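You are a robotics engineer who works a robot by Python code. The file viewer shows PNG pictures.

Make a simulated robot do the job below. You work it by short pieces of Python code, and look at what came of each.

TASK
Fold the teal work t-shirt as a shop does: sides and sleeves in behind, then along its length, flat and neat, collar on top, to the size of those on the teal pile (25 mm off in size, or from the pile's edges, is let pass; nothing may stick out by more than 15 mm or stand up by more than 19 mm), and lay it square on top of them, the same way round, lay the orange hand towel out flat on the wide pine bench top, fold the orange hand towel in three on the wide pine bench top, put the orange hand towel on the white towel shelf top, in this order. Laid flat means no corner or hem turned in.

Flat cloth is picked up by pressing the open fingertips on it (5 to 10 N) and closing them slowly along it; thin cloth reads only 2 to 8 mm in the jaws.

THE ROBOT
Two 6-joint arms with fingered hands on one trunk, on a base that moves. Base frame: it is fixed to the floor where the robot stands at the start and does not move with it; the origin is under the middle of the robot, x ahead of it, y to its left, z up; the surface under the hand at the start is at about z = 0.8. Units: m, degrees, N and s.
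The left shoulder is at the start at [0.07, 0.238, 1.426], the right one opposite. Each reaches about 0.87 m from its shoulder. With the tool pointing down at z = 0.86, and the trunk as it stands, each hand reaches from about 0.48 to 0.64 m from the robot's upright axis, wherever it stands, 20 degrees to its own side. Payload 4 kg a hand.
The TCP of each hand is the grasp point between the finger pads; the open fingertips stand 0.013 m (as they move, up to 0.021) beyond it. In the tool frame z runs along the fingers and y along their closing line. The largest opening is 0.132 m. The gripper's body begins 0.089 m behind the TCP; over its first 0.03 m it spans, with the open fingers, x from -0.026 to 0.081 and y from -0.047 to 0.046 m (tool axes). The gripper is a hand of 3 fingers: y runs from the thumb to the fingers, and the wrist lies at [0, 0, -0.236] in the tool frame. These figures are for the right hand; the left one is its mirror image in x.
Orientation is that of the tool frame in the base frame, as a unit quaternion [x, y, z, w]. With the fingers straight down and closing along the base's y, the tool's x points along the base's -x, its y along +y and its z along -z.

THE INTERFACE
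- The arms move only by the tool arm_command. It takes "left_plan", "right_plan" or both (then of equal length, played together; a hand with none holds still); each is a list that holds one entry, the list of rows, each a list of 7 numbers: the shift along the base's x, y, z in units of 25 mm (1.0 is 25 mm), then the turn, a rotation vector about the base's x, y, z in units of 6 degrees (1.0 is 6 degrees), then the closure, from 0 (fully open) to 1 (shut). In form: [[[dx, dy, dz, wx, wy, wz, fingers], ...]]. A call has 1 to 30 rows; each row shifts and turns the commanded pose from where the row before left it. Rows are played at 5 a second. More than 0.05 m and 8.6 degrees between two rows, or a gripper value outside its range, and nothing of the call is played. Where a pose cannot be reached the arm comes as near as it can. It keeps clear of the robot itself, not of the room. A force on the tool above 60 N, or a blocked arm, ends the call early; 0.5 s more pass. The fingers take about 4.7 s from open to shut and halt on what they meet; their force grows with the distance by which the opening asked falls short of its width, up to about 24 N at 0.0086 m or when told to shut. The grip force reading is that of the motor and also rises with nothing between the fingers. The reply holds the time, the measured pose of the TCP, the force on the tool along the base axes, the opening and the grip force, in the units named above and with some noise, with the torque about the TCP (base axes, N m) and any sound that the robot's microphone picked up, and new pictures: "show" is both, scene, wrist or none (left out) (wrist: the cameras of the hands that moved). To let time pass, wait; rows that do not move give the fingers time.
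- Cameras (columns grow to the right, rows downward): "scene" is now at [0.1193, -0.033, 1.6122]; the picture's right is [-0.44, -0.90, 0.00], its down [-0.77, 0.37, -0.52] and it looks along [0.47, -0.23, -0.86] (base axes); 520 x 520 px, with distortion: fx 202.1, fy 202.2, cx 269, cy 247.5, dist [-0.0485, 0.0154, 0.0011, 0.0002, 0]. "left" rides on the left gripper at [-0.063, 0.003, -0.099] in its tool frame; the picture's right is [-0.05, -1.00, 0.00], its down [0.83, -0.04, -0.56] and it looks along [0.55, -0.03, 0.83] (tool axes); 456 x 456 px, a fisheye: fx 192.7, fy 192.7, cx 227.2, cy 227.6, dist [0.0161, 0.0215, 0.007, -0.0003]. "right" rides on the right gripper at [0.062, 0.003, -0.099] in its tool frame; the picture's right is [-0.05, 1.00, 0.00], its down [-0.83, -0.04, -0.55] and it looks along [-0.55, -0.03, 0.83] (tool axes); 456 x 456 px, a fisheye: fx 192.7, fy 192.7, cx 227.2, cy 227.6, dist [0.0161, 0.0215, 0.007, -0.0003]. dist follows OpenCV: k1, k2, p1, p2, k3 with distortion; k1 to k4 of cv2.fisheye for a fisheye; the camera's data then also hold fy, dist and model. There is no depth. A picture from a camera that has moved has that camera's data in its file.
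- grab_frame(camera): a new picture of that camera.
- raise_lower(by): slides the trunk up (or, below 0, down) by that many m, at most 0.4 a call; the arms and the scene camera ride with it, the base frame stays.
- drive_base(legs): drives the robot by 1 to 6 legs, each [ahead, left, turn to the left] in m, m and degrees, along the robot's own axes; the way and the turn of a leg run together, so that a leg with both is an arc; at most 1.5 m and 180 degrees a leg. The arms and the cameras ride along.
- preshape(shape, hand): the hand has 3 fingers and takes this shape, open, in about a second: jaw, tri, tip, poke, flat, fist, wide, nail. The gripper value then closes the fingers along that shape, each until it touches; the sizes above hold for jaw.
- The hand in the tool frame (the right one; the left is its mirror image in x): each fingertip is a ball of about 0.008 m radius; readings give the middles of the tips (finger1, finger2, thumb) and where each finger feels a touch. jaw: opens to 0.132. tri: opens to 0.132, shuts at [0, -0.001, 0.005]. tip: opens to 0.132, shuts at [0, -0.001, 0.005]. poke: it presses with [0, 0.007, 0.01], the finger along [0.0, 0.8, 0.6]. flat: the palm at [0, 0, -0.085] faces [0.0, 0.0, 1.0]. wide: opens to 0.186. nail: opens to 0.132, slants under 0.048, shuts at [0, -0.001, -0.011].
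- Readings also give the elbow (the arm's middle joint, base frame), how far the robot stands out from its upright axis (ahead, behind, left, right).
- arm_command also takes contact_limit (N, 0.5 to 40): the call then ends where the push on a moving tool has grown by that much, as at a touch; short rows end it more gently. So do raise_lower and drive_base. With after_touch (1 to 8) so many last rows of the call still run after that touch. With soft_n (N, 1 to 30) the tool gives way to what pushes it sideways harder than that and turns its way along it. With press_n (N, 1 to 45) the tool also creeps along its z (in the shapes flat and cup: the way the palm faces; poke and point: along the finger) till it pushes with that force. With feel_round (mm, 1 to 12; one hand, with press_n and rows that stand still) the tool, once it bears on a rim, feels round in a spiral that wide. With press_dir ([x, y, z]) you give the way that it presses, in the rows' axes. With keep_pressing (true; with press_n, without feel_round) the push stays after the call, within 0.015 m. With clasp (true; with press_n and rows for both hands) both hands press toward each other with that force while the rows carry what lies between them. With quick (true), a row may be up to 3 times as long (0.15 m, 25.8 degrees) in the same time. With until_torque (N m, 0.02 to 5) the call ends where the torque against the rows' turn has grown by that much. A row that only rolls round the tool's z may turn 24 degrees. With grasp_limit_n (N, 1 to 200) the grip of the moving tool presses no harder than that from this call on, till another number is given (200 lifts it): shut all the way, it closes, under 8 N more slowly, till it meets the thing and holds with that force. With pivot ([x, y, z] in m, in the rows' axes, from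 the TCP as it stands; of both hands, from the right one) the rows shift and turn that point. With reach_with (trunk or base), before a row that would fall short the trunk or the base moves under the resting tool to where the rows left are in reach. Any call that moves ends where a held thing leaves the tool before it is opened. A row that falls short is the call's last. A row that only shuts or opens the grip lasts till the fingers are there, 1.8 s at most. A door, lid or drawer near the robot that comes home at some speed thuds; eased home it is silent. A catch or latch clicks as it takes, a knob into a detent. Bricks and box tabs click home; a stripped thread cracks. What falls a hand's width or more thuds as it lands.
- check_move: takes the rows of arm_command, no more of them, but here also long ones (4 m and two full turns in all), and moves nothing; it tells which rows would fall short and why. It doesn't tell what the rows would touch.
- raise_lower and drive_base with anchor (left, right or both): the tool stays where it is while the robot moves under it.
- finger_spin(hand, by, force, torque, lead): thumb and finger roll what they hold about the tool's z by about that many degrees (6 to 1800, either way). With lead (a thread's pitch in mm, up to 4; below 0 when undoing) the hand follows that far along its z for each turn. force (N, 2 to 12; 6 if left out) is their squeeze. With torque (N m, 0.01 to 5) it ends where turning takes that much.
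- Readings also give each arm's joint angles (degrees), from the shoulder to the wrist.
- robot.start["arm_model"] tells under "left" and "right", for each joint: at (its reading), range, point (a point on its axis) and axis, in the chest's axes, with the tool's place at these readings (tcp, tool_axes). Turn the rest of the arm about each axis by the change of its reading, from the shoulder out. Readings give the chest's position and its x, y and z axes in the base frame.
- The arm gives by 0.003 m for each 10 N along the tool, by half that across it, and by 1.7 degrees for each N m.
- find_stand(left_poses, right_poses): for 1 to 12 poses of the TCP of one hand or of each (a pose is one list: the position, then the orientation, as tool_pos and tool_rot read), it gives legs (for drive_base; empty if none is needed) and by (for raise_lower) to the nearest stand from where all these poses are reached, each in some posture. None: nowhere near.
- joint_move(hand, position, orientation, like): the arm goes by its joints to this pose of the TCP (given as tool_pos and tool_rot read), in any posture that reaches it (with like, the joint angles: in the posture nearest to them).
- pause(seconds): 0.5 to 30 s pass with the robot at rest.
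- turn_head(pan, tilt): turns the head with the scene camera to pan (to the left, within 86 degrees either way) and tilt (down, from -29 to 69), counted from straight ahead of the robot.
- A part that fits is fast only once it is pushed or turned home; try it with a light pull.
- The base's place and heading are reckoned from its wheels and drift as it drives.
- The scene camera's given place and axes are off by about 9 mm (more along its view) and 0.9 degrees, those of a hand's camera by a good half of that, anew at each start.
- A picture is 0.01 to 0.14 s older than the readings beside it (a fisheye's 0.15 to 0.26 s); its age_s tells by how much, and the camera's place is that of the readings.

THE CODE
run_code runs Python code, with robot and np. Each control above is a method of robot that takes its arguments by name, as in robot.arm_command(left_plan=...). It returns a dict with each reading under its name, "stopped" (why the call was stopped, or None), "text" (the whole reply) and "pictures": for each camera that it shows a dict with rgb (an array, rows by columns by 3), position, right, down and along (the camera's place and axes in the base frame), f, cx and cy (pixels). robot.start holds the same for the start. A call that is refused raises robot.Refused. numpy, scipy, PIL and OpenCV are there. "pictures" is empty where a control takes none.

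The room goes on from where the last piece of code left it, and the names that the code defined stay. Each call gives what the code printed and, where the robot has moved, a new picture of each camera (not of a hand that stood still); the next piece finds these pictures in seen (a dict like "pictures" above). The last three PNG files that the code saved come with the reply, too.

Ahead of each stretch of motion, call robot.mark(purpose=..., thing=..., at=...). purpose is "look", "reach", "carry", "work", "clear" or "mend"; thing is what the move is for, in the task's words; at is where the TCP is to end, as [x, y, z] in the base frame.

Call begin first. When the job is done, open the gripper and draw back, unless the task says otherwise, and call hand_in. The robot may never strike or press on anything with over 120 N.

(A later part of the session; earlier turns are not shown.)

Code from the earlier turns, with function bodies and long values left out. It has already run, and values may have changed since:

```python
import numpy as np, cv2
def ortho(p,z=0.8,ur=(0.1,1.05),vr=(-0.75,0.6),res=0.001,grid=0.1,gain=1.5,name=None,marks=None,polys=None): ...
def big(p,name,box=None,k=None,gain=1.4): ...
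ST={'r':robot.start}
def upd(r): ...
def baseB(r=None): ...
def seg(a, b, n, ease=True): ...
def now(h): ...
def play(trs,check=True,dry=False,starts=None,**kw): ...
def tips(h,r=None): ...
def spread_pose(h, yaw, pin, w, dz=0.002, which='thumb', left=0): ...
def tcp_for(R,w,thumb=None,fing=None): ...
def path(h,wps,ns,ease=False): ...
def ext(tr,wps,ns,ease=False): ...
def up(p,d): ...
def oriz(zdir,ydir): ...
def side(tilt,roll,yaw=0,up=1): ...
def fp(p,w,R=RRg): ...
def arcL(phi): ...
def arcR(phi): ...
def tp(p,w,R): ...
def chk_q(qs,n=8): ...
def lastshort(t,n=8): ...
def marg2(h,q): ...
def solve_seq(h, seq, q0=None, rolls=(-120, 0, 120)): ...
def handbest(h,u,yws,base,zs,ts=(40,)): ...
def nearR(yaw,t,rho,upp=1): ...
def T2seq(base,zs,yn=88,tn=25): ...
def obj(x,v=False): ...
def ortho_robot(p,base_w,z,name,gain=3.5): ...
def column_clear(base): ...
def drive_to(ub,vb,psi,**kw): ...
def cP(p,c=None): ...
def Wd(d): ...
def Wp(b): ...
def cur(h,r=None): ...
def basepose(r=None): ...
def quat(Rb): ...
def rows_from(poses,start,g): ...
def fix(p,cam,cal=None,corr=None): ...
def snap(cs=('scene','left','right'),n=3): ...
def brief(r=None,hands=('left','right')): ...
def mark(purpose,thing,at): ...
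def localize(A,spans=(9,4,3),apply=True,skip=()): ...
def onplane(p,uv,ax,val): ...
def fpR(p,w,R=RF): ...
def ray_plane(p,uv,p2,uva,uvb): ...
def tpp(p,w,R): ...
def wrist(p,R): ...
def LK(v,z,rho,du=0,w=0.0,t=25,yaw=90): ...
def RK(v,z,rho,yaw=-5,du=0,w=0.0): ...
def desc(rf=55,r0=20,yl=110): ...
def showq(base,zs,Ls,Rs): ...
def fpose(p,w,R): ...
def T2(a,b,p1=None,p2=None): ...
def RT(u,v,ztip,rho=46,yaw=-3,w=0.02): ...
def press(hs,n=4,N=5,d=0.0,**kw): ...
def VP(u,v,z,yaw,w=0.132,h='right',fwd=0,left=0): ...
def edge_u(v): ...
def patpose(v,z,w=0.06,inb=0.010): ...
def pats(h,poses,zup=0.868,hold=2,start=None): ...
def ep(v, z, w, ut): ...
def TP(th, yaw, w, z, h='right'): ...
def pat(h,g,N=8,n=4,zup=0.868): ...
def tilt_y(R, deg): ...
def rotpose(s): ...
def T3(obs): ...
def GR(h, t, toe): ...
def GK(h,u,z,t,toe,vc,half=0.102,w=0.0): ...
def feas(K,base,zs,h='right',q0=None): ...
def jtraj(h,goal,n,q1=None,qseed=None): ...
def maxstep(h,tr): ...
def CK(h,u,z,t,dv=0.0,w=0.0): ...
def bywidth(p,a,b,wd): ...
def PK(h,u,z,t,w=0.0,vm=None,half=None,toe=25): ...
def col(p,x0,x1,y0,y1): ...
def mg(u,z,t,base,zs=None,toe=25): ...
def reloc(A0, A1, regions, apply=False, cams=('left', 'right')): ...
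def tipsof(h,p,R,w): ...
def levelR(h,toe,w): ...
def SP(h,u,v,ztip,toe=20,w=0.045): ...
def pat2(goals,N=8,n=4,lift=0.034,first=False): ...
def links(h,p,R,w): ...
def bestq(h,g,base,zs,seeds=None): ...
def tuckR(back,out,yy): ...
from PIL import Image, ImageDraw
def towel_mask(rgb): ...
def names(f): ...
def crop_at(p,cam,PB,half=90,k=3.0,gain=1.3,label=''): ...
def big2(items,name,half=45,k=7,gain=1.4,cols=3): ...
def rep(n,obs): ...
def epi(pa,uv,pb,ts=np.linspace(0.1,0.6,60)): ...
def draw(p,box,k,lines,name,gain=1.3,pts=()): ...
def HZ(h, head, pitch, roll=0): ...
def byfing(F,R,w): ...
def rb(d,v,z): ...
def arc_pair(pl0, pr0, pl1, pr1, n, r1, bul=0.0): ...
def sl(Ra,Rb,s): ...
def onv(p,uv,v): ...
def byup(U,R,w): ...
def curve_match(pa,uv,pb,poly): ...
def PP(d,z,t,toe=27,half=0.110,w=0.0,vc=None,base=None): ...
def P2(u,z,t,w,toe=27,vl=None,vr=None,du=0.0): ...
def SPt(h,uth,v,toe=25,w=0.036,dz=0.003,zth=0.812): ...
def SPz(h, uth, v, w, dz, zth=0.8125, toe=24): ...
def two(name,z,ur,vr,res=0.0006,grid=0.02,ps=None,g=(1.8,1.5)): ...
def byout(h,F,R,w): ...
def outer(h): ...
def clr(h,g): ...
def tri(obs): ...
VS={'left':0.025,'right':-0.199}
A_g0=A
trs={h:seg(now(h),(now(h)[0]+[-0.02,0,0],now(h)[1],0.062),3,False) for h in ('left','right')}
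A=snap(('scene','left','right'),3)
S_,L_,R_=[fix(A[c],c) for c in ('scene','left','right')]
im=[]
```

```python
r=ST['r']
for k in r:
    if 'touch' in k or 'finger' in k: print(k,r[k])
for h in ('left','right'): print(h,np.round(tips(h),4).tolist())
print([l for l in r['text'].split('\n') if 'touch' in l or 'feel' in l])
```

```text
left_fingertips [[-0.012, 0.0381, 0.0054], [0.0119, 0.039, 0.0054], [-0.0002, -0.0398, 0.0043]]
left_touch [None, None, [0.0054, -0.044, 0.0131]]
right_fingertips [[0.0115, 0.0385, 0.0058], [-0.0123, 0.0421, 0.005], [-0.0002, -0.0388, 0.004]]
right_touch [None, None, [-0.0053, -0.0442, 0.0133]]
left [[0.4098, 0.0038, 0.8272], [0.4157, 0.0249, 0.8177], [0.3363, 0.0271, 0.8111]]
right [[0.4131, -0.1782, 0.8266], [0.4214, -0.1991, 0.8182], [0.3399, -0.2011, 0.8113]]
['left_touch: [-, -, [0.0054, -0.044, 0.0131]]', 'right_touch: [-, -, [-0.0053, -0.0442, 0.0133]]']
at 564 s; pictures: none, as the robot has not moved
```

```python
trs={}
for h in ('left','right'):
    a=now(h); T_=tipsof(h,a[0],a[1],0.062); o=int(np.argmin(T_[:2,2])); F=T_[o]
    g=byout(h,F+[-0.004 if h=='left' else -0.009,0,0],GR(h,88,27),0.062)
    trs[h]=seg(a,g,3,False)+[g]
r=play(trs,press_n=3.5,press_dir=[0,0,-1])
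brief()
print(r['left_touch'],r['right_touch'])
for h in ('left','right'): print(h,np.round(tips(h),4).tolist())
A=snap(('scene','left','right'),3)
S_,L_,R_=[fix(A[c],c) for c in ('scene','left','right')]
two('t.png',0.814,(0.22,0.62),(-0.26,0.09),res=0.0005,grid=0.02)
```

```text
left rows 4 ik err 0.0002 margin 19 end q [ 30.  -4.   0.  62.  22. -91.  -7.]
right rows 4 ik err 0.0001 margin 20 end q [ 30.  -3.   0.  63.  23. -92.  -8.]
t 564.8 stopped None base [-0.199 -0.081 -0.21 ] chest z 1.3183
  left B [0.3713 0.0226 0.8231] F [2.4 0.5 4.2] w 0.0627 gf 0.1 q [28.1, -3.4, 0.0, 65.0, 22.4, -91.8, -7.2]
  right B [ 0.3689 -0.1964  0.8229] F [ 2.8 -1.   3.9] w 0.0614 gf 0.0 q [27.8, -3.1, 0.0, 65.6, 22.4, -92.3, -7.5]
Traceback (most recent call last):
  File "code246", line 8, in <module>
    print(r['left_touch'],r['right_touch'])
          ~^^^^^^^^^^^^^^
KeyError: 'left_touch'
at 565 s; pictures: scene, right, left
```

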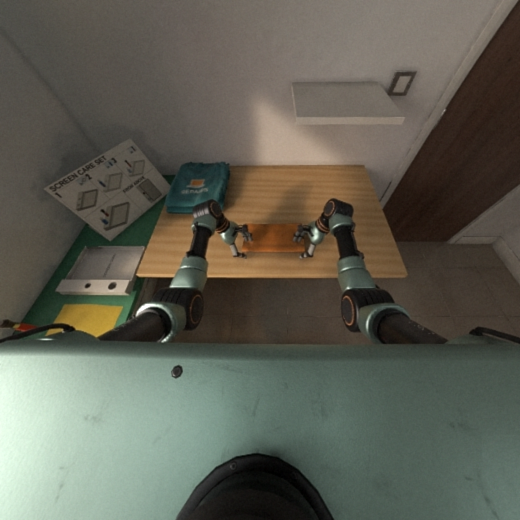

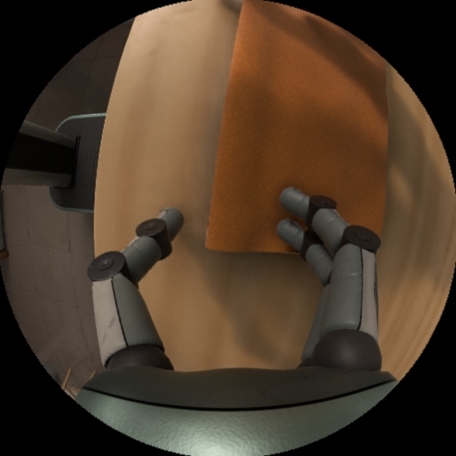

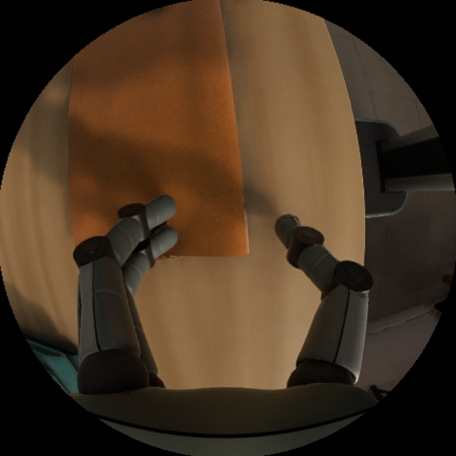

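```python
for h in ('left','right'): print(h,np.round(tips(h),4).tolist())
mark('work','orange hand towel (folded): draw it to the bench edge',[0.25,-0.087,0.823])
bb=baseB()
r=drive_to(bb[0]-0.122,bb[1],bb[2])
brief()
for h in ('left','right'): print(h,np.round(tips(h),4).tolist(),r.get(h+'_touch'))
A=snap(('scene','left','right'),3); A_g1=A
S_,L_,R_=[fix(A[c],c) for c in ('scene','left','right')]
two('t.png',0.812,(0.14,0.46),(-0.26,0.09),res=0.0005,grid=0.02)
ortho(S_,z=0.812,ur=(0.12,0.6),vr=(-0.35,0.2),res=0.0006,grid=0.05,gain=1.5,name='s.png')
```

```text
left [[0.4068, 0.0038, 0.8263], [0.4124, 0.0253, 0.8167], [0.3304, 0.0263, 0.8165]]
right [[0.4048, -0.1777, 0.8254], [0.4079, -0.1994, 0.8162], [0.3294, -0.201, 0.8167]]
leg [-0.122 -0.     0.   ]
None [-0.324 -0.085 -0.31 ]
t 569.6 stopped None base [-0.324 -0.085 -0.31 ] chest z 1.3183
  left B [0.2475 0.0214 0.823 ] F [2.2 0.4 4.3] w 0.0621 gf 0.0 q [28.1, -3.4, 0.0, 65.0, 22.4, -91.8, -7.2]
  right B [ 0.2453 -0.1977  0.8233] F [ 3.1 -1.1  4. ] w 0.0614 gf 0.1 q [27.9, -3.1, 0.0, 65.5, 22.4, -92.2, -7.5]
left [[0.2829, 0.0024, 0.8261], [0.2881, 0.0243, 0.8162], [0.2065, 0.0251, 0.8165]] None
right [[0.2813, -0.1792, 0.8259], [0.2844, -0.2009, 0.8167], [0.2059, -0.2022, 0.817]] None
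at 570 s; pictures: scene, right, left, _t.png, t.png, s.png
```

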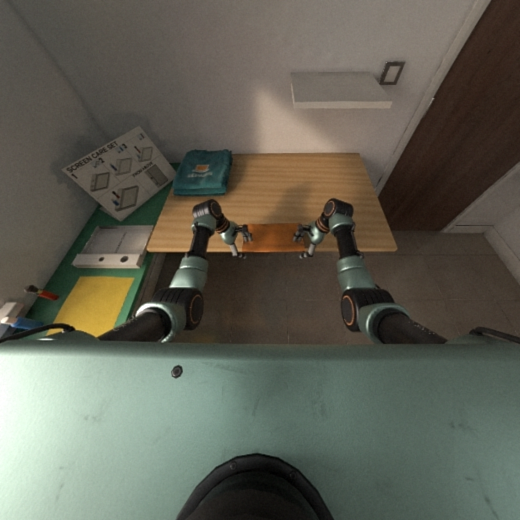

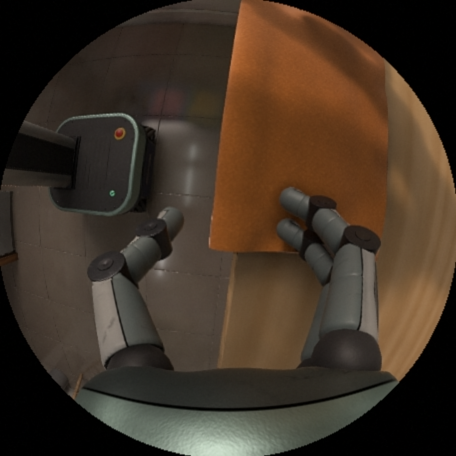

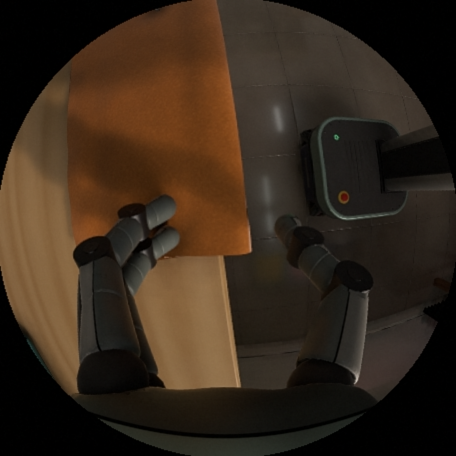

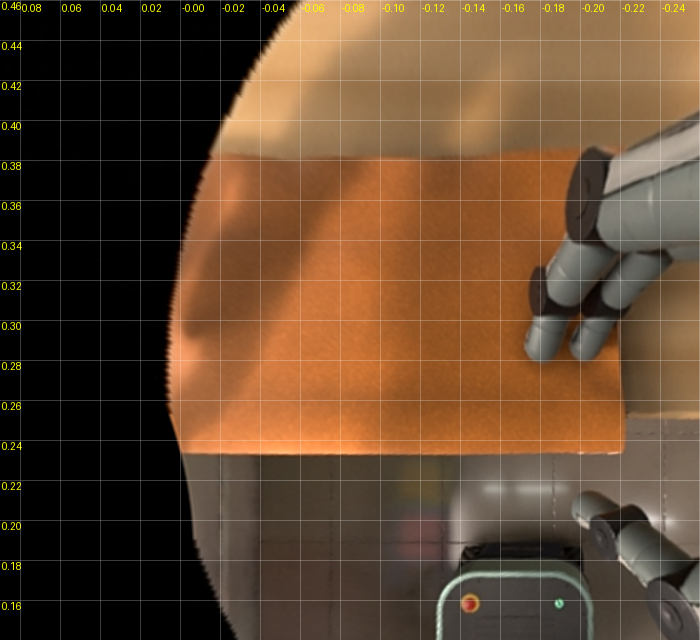

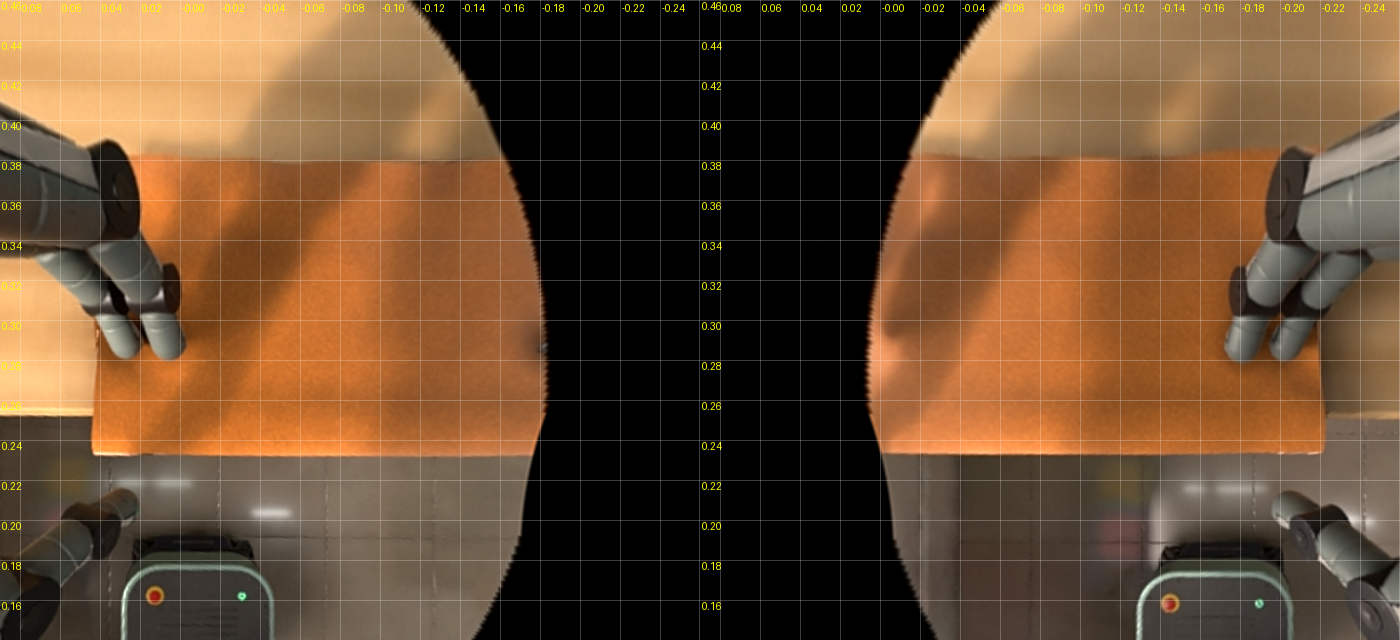

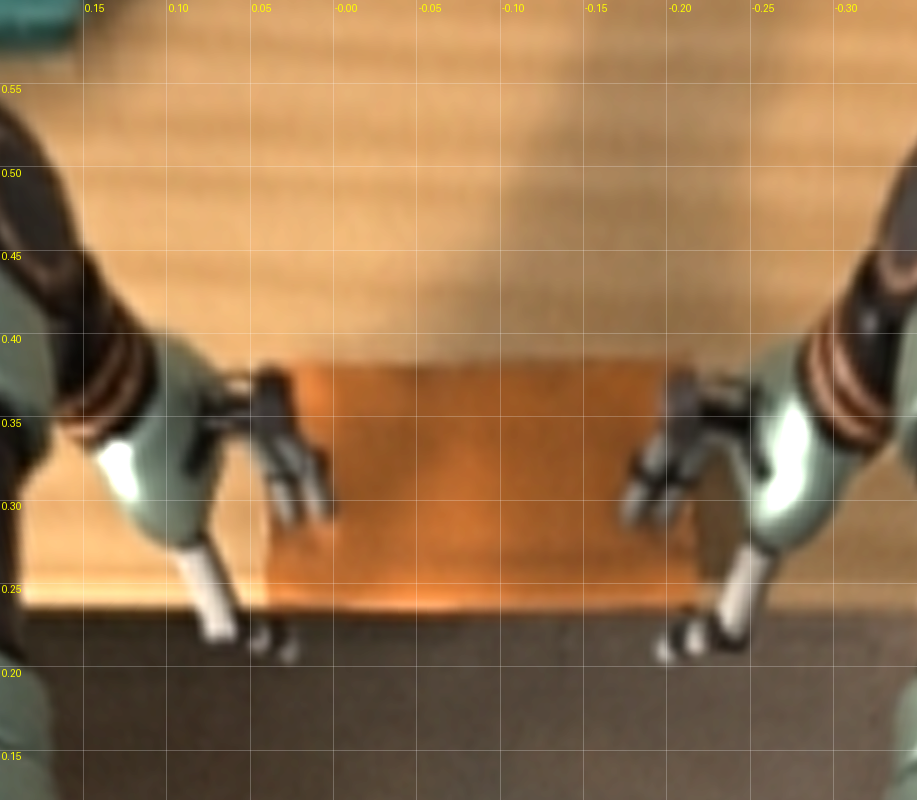

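```python
trs={h:seg(now(h),(now(h)[0]+[-0.0200,0,0],now(h)[1],0.062),3,False) for h in ('left','right')}
r=play(trs,press_n=3.5,press_dir=[0,0,-1])
for h in ('left','right'): print(h,np.round(tips(h),4).tolist(),r.get(h+'_touch'))
A_g2=snap(('scene','left','right'),2)
trs={}
for h in ('left','right'):
    a=now(h); T_=tipsof(h,a[0],a[1],0.062); o=int(np.argmin(T_[:2,2])); F=T_[o]; tr=[]
    for t,dz,w in [(87,0.006,0.062),(82,0.009,0.062),(75,0.010,0.066),(68,0.011,0.066),(61,0.011,0.066),(55,0.011,0.066)]:
        R=GR(h,t,27); tr.append((F+[0,0,dz]-tipsof(h,np.zeros(3),R,w)[o],R,w))
    trs[h]=tr
mark('reach','orange hand towel (folded), near edge',[0.243,-0.088,0.808])
r=play(trs)
brief()
for h in ('left','right'): print(h,np.round(tips(h),4).tolist(),r.get(h+'_touch'))
A=snap(('scene','left','right'),3); A_g3=A
S_,L_,R_=[fix(A[c],c) for c in ('scene','left','right')]
big(L_,'l.png',k=2); big(R_,'r.png',k=2)
two('t.png',0.805,(0.14,0.46),(-0.26,0.09),res=0.0005,grid=0.02)
```

```text
left rows 3 ik err 0.0001 margin 20 end q [ 25.  -3.   0.  69.  22. -93.  -7.]
right rows 3 ik err 0.0001 margin 20 end q [ 25.  -3.   0.  69.  22. -93.  -7.]
left [[0.2644, 0.0024, 0.8269], [0.2684, 0.0235, 0.8181], [0.188, 0.025, 0.8167]] None
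right [[0.2628, -0.1796, 0.8261], [0.2684, -0.2007, 0.8164], [0.1875, -0.2027, 0.8168]] None
left rows 6 ik err 0.0001 margin 18 end q [  4.  -5.   0.  89.  24. -63. -23.]
right rows 6 ik err 0.0002 margin 19 end q [  4.  -4.   0.  89.  25. -64. -24.]
t 572.9 stopped None base [-0.324 -0.085 -0.31 ] chest z 1.3183
  left B [0.2294 0.0216 0.809 ] F [-0.9  0.8 -0.7] w 0.0656 gf 0.1 q [2.6, -4.9, 0.0, 90.9, 23.4, -63.6, -23.0]
  right B [ 0.227  -0.1988  0.809 ] F [ 1.4 -1.3 -0.5] w 0.0653 gf 0.0 q [2.6, -3.9, 0.0, 91.0, 24.7, -64.1, -23.5]
left [[0.2602, 0.0027, 0.8324], [0.2691, 0.0234, 0.8253], [0.1984, 0.026, 0.7807]] None
right [[0.2576, -0.18, 0.8323], [0.2665, -0.201, 0.8262], [0.1956, -0.2035, 0.781]] None
at 573 s; pictures: scene, right, left, r.png, _t.png, t.png
```

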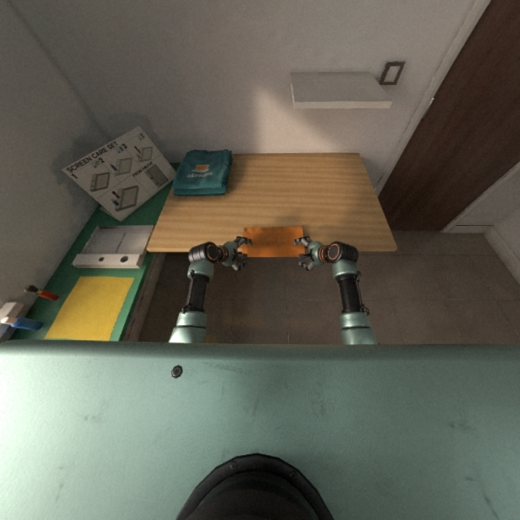

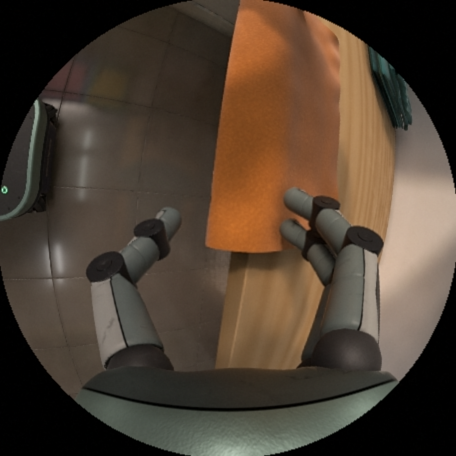

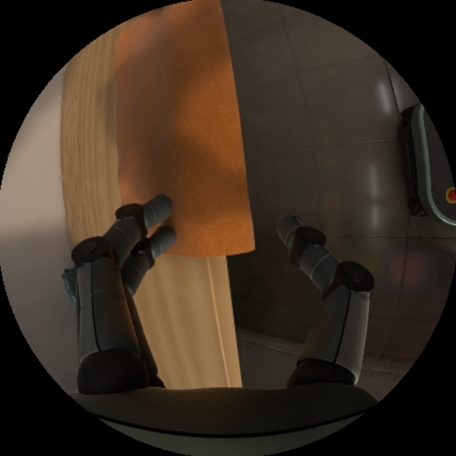

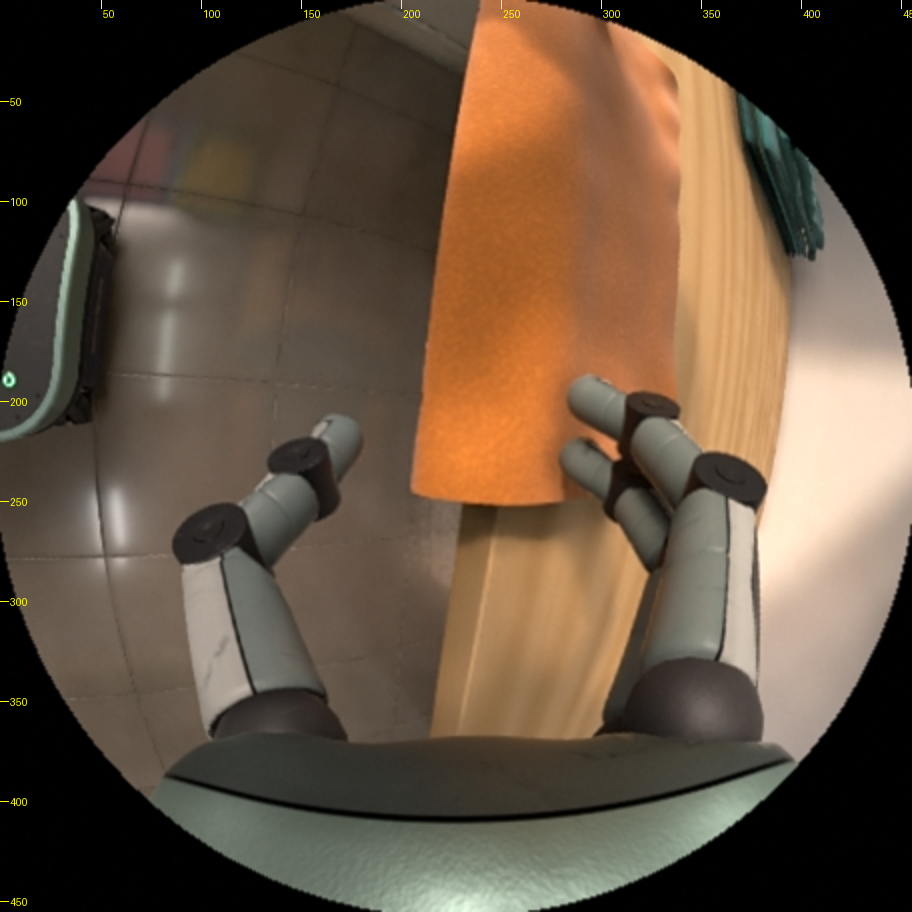

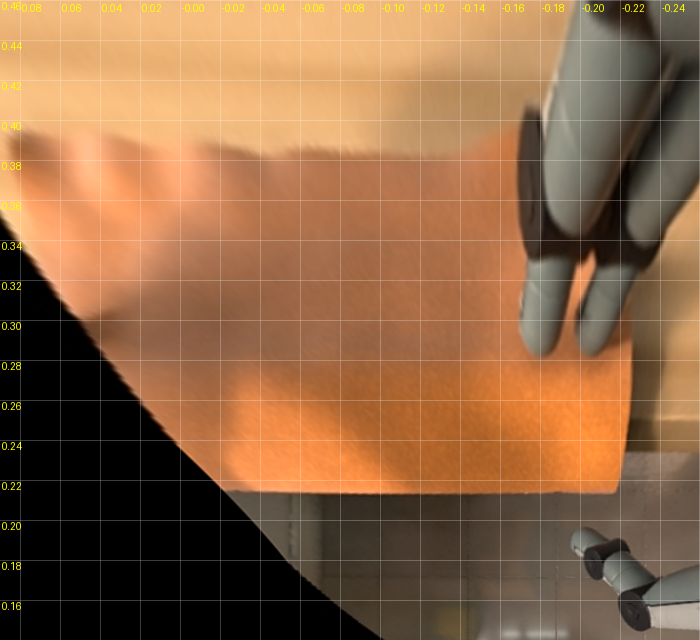

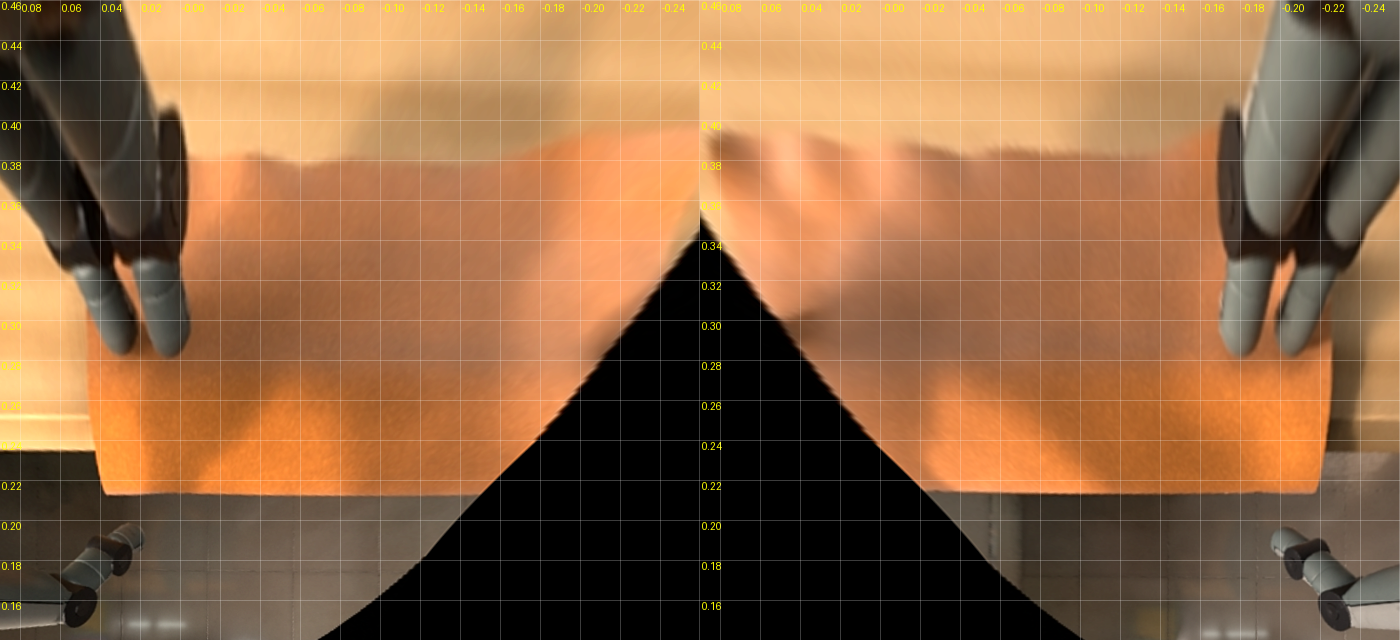

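```python
for v in (0.041,0.043,0.045): print(onv(L_,(255,250),v))
for v in (-0.219,-0.221,-0.223): print(onv(R_,(205.5,245),v))
L2,R2=fix(A_g2['left'],'left'),fix(A_g2['right'],'right')
Image.fromarray(np.clip(np.hstack([A_g2['left']['rgb'],A_g2['right']['rgb']])*1.4,0,255).astype(np.uint8)).resize((1368,684)).save('c.png')
vL,vR=0.0165,-0.1945
G1=P2(0.2405,0.803,28,0.046)
trs={}
for h in ('left','right'):
    a=now(h); T_=tipsof(h,a[0],a[1],0.066); o=int(np.argmin(T_[:2,2])); F0=T_[o]; F1=tipsof(h,*G1[h])[o]; tr=[]; n=6
    for i in range(1,n+1):
        s=i/n; R=GR(h,55+(28-55)*s,27); w=0.066+(0.046-0.066)*max(0,(s-0.34)/0.66)
        tr.append((F0+(F1-F0)*s-tipsof(h,np.zeros(3),R,w)[o],R,w))
    trs[h]=tr
    for g in tr: print(h,np.round(g[0],3),round(g[2],3),np.round(tipsof(h,*g)[[o,2]],3).tolist(),clr(h,g)[:4])
print(play(trs,dry=True))
```

```text
[0.2179 0.041  0.7956]
[0.2214 0.043  0.7893]
[0.2248 0.045  0.783 ]
[ 0.2177 -0.219   0.7987]
[ 0.2217 -0.221   0.7919]
[ 0.2257 -0.223   0.7851]
left [0.23  0.021 0.806] 0.066 [[0.268, 0.023, 0.826], [0.201, 0.026, 0.776]] [ 46.  62.  84. 102.]
left [0.231 0.02  0.803] 0.066 [[0.267, 0.022, 0.826], [0.205, 0.025, 0.771]] [ 43.  59.  82. 100.]
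left [0.233 0.02  0.803] 0.061 [[0.266, 0.022, 0.827], [0.211, 0.024, 0.77]] [37. 53. 76. 98.]
left [0.236 0.019 0.802] 0.056 [[0.265, 0.021, 0.827], [0.218, 0.022, 0.77]] [30. 47. 70. 96.]
left [0.238 0.018 0.803] 0.051 [[0.264, 0.021, 0.827], [0.224, 0.021, 0.771]] [24. 41. 65. 94.]
left [0.24  0.016 0.803] 0.046 [[0.264, 0.02, 0.827], [0.23, 0.02, 0.773]] [18. 35. 59. 92.]
right [ 0.228 -0.198  0.806] 0.066 [[0.266, -0.2, 0.826], [0.199, -0.203, 0.776]] [ 48.  64.  86. 103.]
right [ 0.229 -0.198  0.803] 0.066 [[0.266, -0.2, 0.826], [0.203, -0.203, 0.771]] [ 45.  61.  84. 102.]
right [ 0.232 -0.197  0.803] 0.061 [[0.265, -0.199, 0.827], [0.21, -0.201, 0.77]] [38. 54. 78. 99.]
right [ 0.235 -0.196  0.802] 0.056 [[0.265, -0.199, 0.827], [0.217, -0.2, 0.77]] [31. 48. 71. 97.]
right [ 0.238 -0.195  0.803] 0.051 [[0.264, -0.198, 0.827], [0.224, -0.199, 0.771]] [25. 41. 65. 94.]
right [ 0.24  -0.194  0.803] 0.046 [[0.264, -0.198, 0.827], [0.23, -0.198, 0.773]] [18. 35. 59. 92.]
left rows 6 ik err 0.0001 margin 18 end q [ -4.  -5.   0.  84.  49. -31. -59.]
right rows 6 ik err 0.0001 margin 19 end q [ -4.  -4.   0.  83.  50. -31. -60.]
True
at 573 s; pictures: scene, c.png
```

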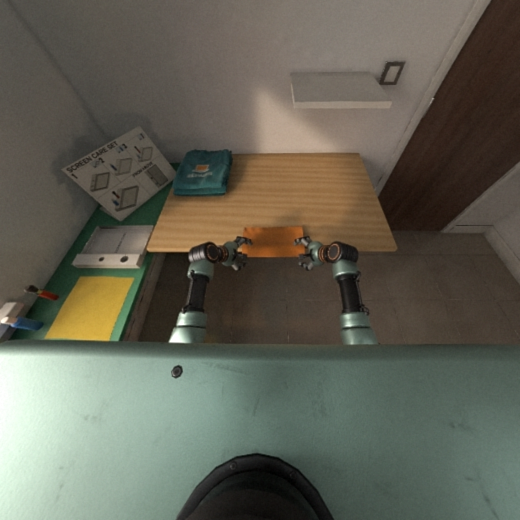

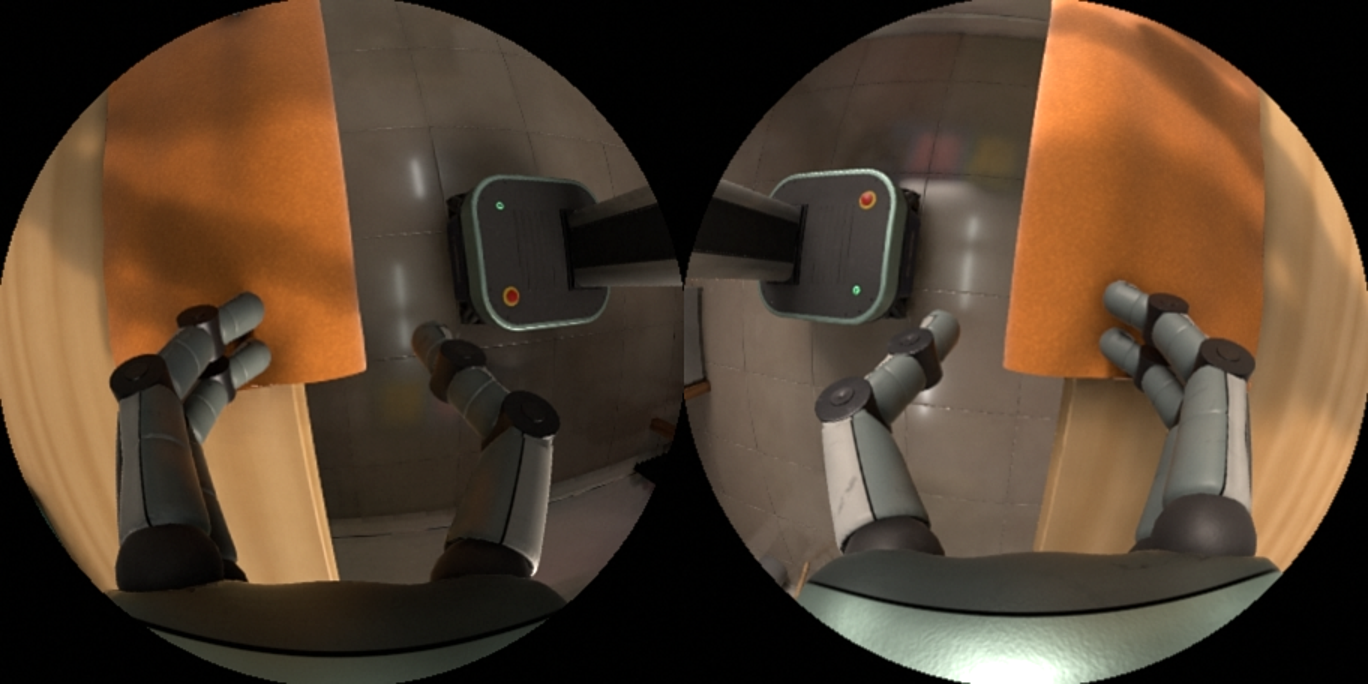

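```python
vL,vR=0.0165,-0.1945
trs={}
for h in ('left','right'):
    a=now(h); T_=tipsof(h,a[0],a[1],0.066); o=int(np.argmin(T_[:2,2])); F0=T_[o]; tr=[]; n=5
    sg=1 if h=='left' else -1
    F1=np.array([0.276,(vL if h=='left' else vR)+sg*0.002,0.828])
    for i in range(1,n+1):
        s=i/n; R=GR(h,55+(28-55)*s,27); w=0.066
        tr.append((F0+(F1-F0)*np.array([s*s,s,s**0.5])-tipsof(h,np.zeros(3),R,w)[o],R,w))
    gE=P2(0.2455,0.8065,28,0.012)[h]; p0=tr[-1][0]
    for i in range(1,7):
        s=i/10; tr.append((p0+(gE[0]-p0)*s,gE[1],0.066-0.054*s))
    trs[h]=tr
    if h=='left':
        for g in tr+[gE]: print(h,np.round(g[0],3),round(g[2],3),np.round(tipsof(h,*g)[[o,2]],3).tolist(),clr(h,g)[:4])
r=play(trs)
brief()
for h in ('left','right'): print(h,np.round(tips(h),4).tolist(),r.get(h+'_touch'))
A=snap(('scene','left','right'),3); A_g4=A
S_,L_,R_=[fix(A[c],c) for c in ('scene','left','right')]
big(L_,'l.png',box=(100,100,340,340),k=4); big(R_,'r.png',box=(116,100,356,340),k=4)
```

```text
left [0.232 0.021 0.806] 0.066 [[0.269, 0.023, 0.827], [0.203, 0.025, 0.775]] [ 44.  60.  83. 100.]
left [0.235 0.02  0.803] 0.066 [[0.27, 0.022, 0.827], [0.209, 0.024, 0.77]] [39. 55. 78. 97.]
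left [0.238 0.019 0.8  ] 0.066 [[0.272, 0.021, 0.828], [0.217, 0.023, 0.765]] [33. 49. 72. 93.]
left [0.243 0.018 0.797] 0.066 [[0.273, 0.02, 0.828], [0.225, 0.022, 0.76]] [28. 43. 65. 88.]
left [0.249 0.017 0.795] 0.066 [[0.276, 0.019, 0.828], [0.234, 0.021, 0.756]] [23. 37. 59. 83.]
left [0.248 0.017 0.796] 0.061 [[0.275, 0.019, 0.827], [0.235, 0.021, 0.759]] [20. 34. 57. 83.]
left [0.248 0.017 0.797] 0.055 [[0.273, 0.019, 0.826], [0.235, 0.02, 0.763]] [17. 32. 55. 84.]
left [0.248 0.017 0.798] 0.05 [[0.272, 0.02, 0.824], [0.236, 0.02, 0.767]] [14. 30. 53. 84.]
left [0.247 0.017 0.8  ] 0.044 [[0.27, 0.02, 0.823], [0.237, 0.02, 0.77]] [12. 28. 52. 84.]
left [0.247 0.017 0.801] 0.039 [[0.269, 0.021, 0.822], [0.238, 0.019, 0.774]] [10. 27. 51. 85.]
left [0.247 0.017 0.802] 0.034 [[0.267, 0.021, 0.821], [0.239, 0.019, 0.777]] [ 9. 26. 50. 85.]
left [0.246 0.016 0.806] 0.012 [[0.261, 0.023, 0.816], [0.242, 0.017, 0.791]] [ 5. 22. 46. 87.]
left rows 11 ik err 0.0001 margin 18 end q [ -3.  -5.   0.  82.  49. -31. -59.]
right rows 11 ik err 0.0001 margin 19 end q [ -3.  -4.   0.  82.  50. -31. -60.]
t 575.5 stopped None base [-0.324 -0.085 -0.31 ] chest z 1.3183
  left B [0.2462 0.0163 0.8018] F [-1.7 -0.2 -0.3] w 0.032 gf 8.2 q [-4.5, -5.4, 0.0, 84.0, 47.6, -30.9, -58.6]
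  right B [ 0.2464 -0.1946  0.8014] F [ 1.7 -0.6  0.8] w 0.0336 gf 11.7 q [-4.1, -4.2, 0.0, 83.5, 50.2, -31.2, -59.5]
left [[0.2524, 0.0011, 0.8189], [0.2652, 0.0213, 0.8187], [0.239, 0.0189, 0.785]] None
right [[0.2543, -0.1787, 0.8209], [0.2656, -0.2001, 0.8196], [0.2391, -0.1972, 0.7804]] None
at 577 s; pictures: scene, right, left, l.png, r.png
```

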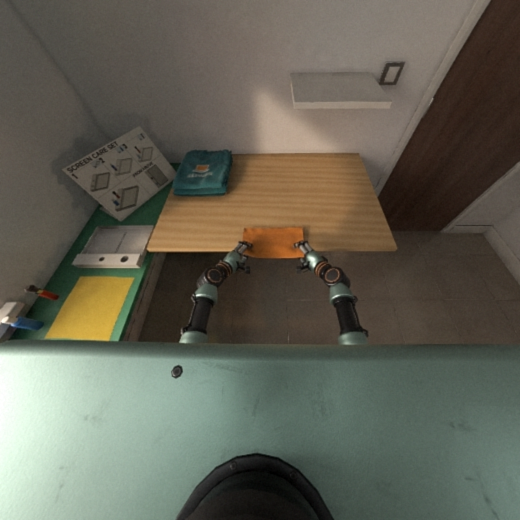

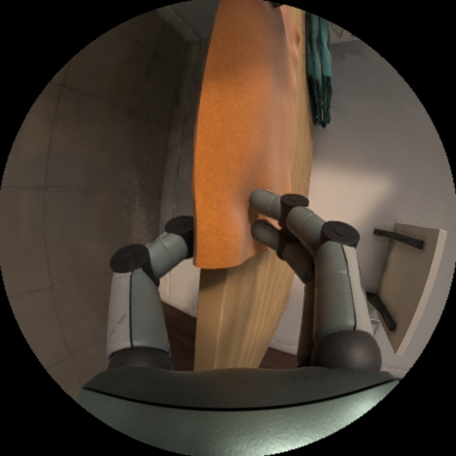

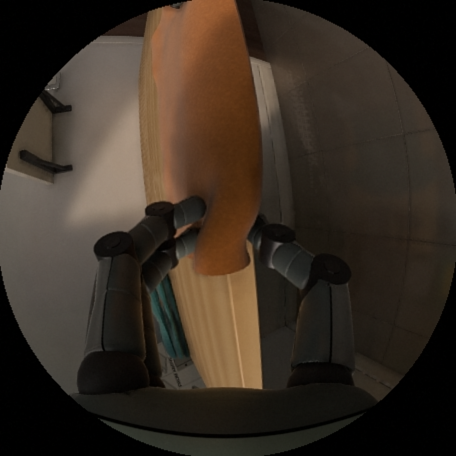

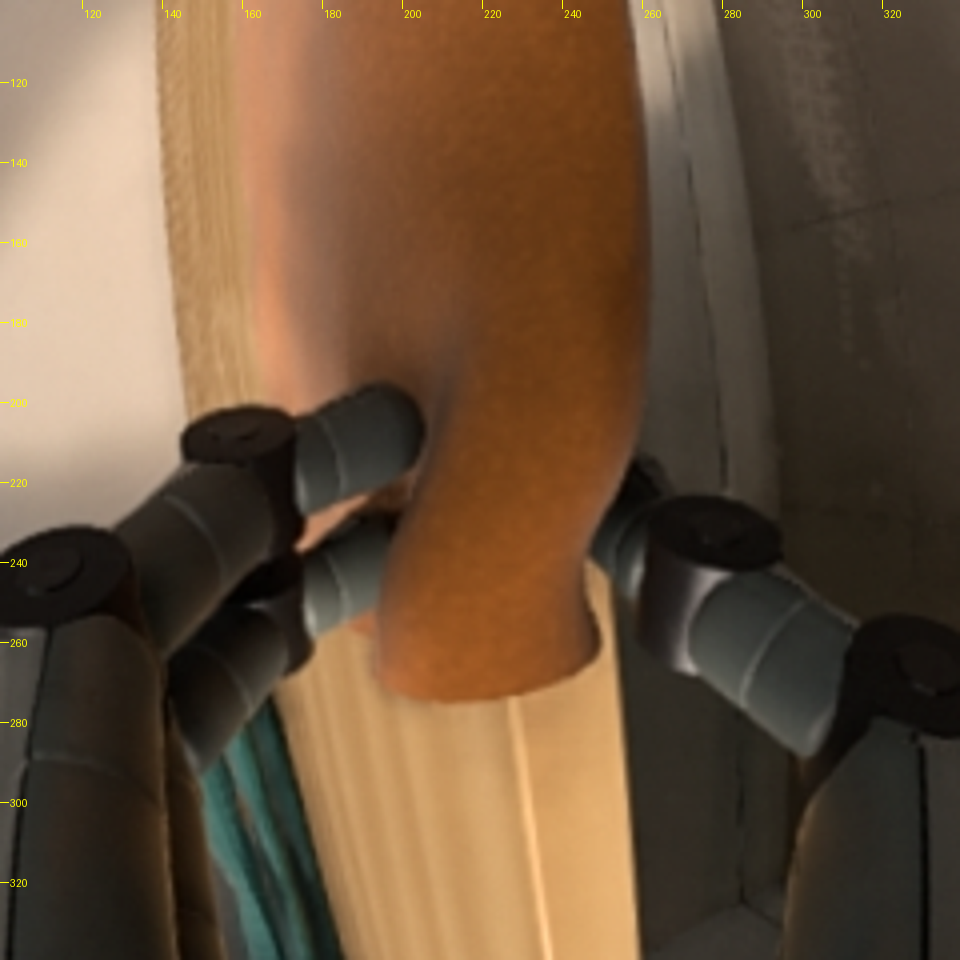

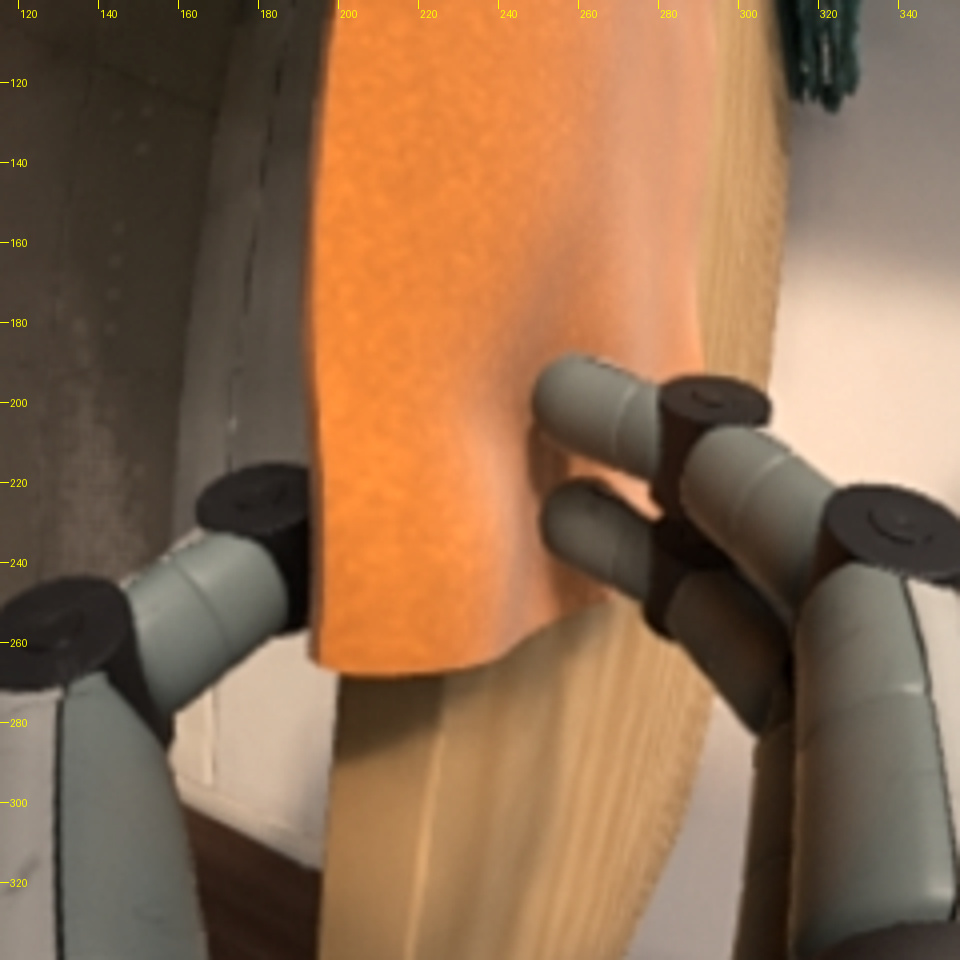

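```python
trs={}
for h in ('left','right'):
    a=now(h); gE=P2(0.2450,0.813,28,0.0)[h]; tr=[]
    for s,w in [(0.45,0.030),(0.65,0.025),(0.85,0.020),(1,0.014),(1,0.008),(1,0.0),(1,0.0),(1,0.0)]:
        tr.append((a[0]+(gE[0]-a[0])*s,gE[1],w))
    trs[h]=tr
r=play(trs,grasp_limit_n=16)
brief()
for h in ('left','right'): print(h,np.round(tips(h),4).tolist(),r.get(h+'_touch'))
A=snap(('scene','left','right'),3); A_g5=A
S_,L_,R_=[fix(A[c],c) for c in ('scene','left','right')]
big(L_,'l.png',box=(100,100,340,340),k=4); big(R_,'r.png',box=(116,100,356,340),k=4)
ortho(S_,z=0.812,ur=(0.12,0.6),vr=(-0.35,0.2),res=0.0006,grid=0.05,gain=1.5,name='s.png')
```

```text
left rows 8 ik err 0.0001 margin 18 end q [ -4.  -5.   0.  85.  46. -32. -56.]
right rows 8 ik err 0.0001 margin 19 end q [ -4.  -4.   0.  85.  48. -33. -57.]
t 578.8 stopped None base [-0.324 -0.085 -0.31 ] chest z 1.3183
  left B [0.2443 0.0166 0.8123] F [-2.2 -0.6 -0.3] w 0.0131 gf 15.9 q [-5.4, -5.5, 0.0, 86.4, 47.1, -31.7, -57.5]
  right B [ 0.2449 -0.194   0.8131] F [1.4 0.2 1.2] w 0.0118 gf 15.8 q [-4.8, -4.1, 0.0, 86.3, 48.2, -33.0, -57.2]
left [[0.2473, 0.0024, 0.8227], [0.2587, 0.0238, 0.8207], [0.2418, 0.0174, 0.8014]] None
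right [[0.2482, -0.1795, 0.8216], [0.2591, -0.2006, 0.8224], [0.2424, -0.1944, 0.8037]] None
at 579 s; pictures: scene, right, left, l.png, r.png, s.png
```

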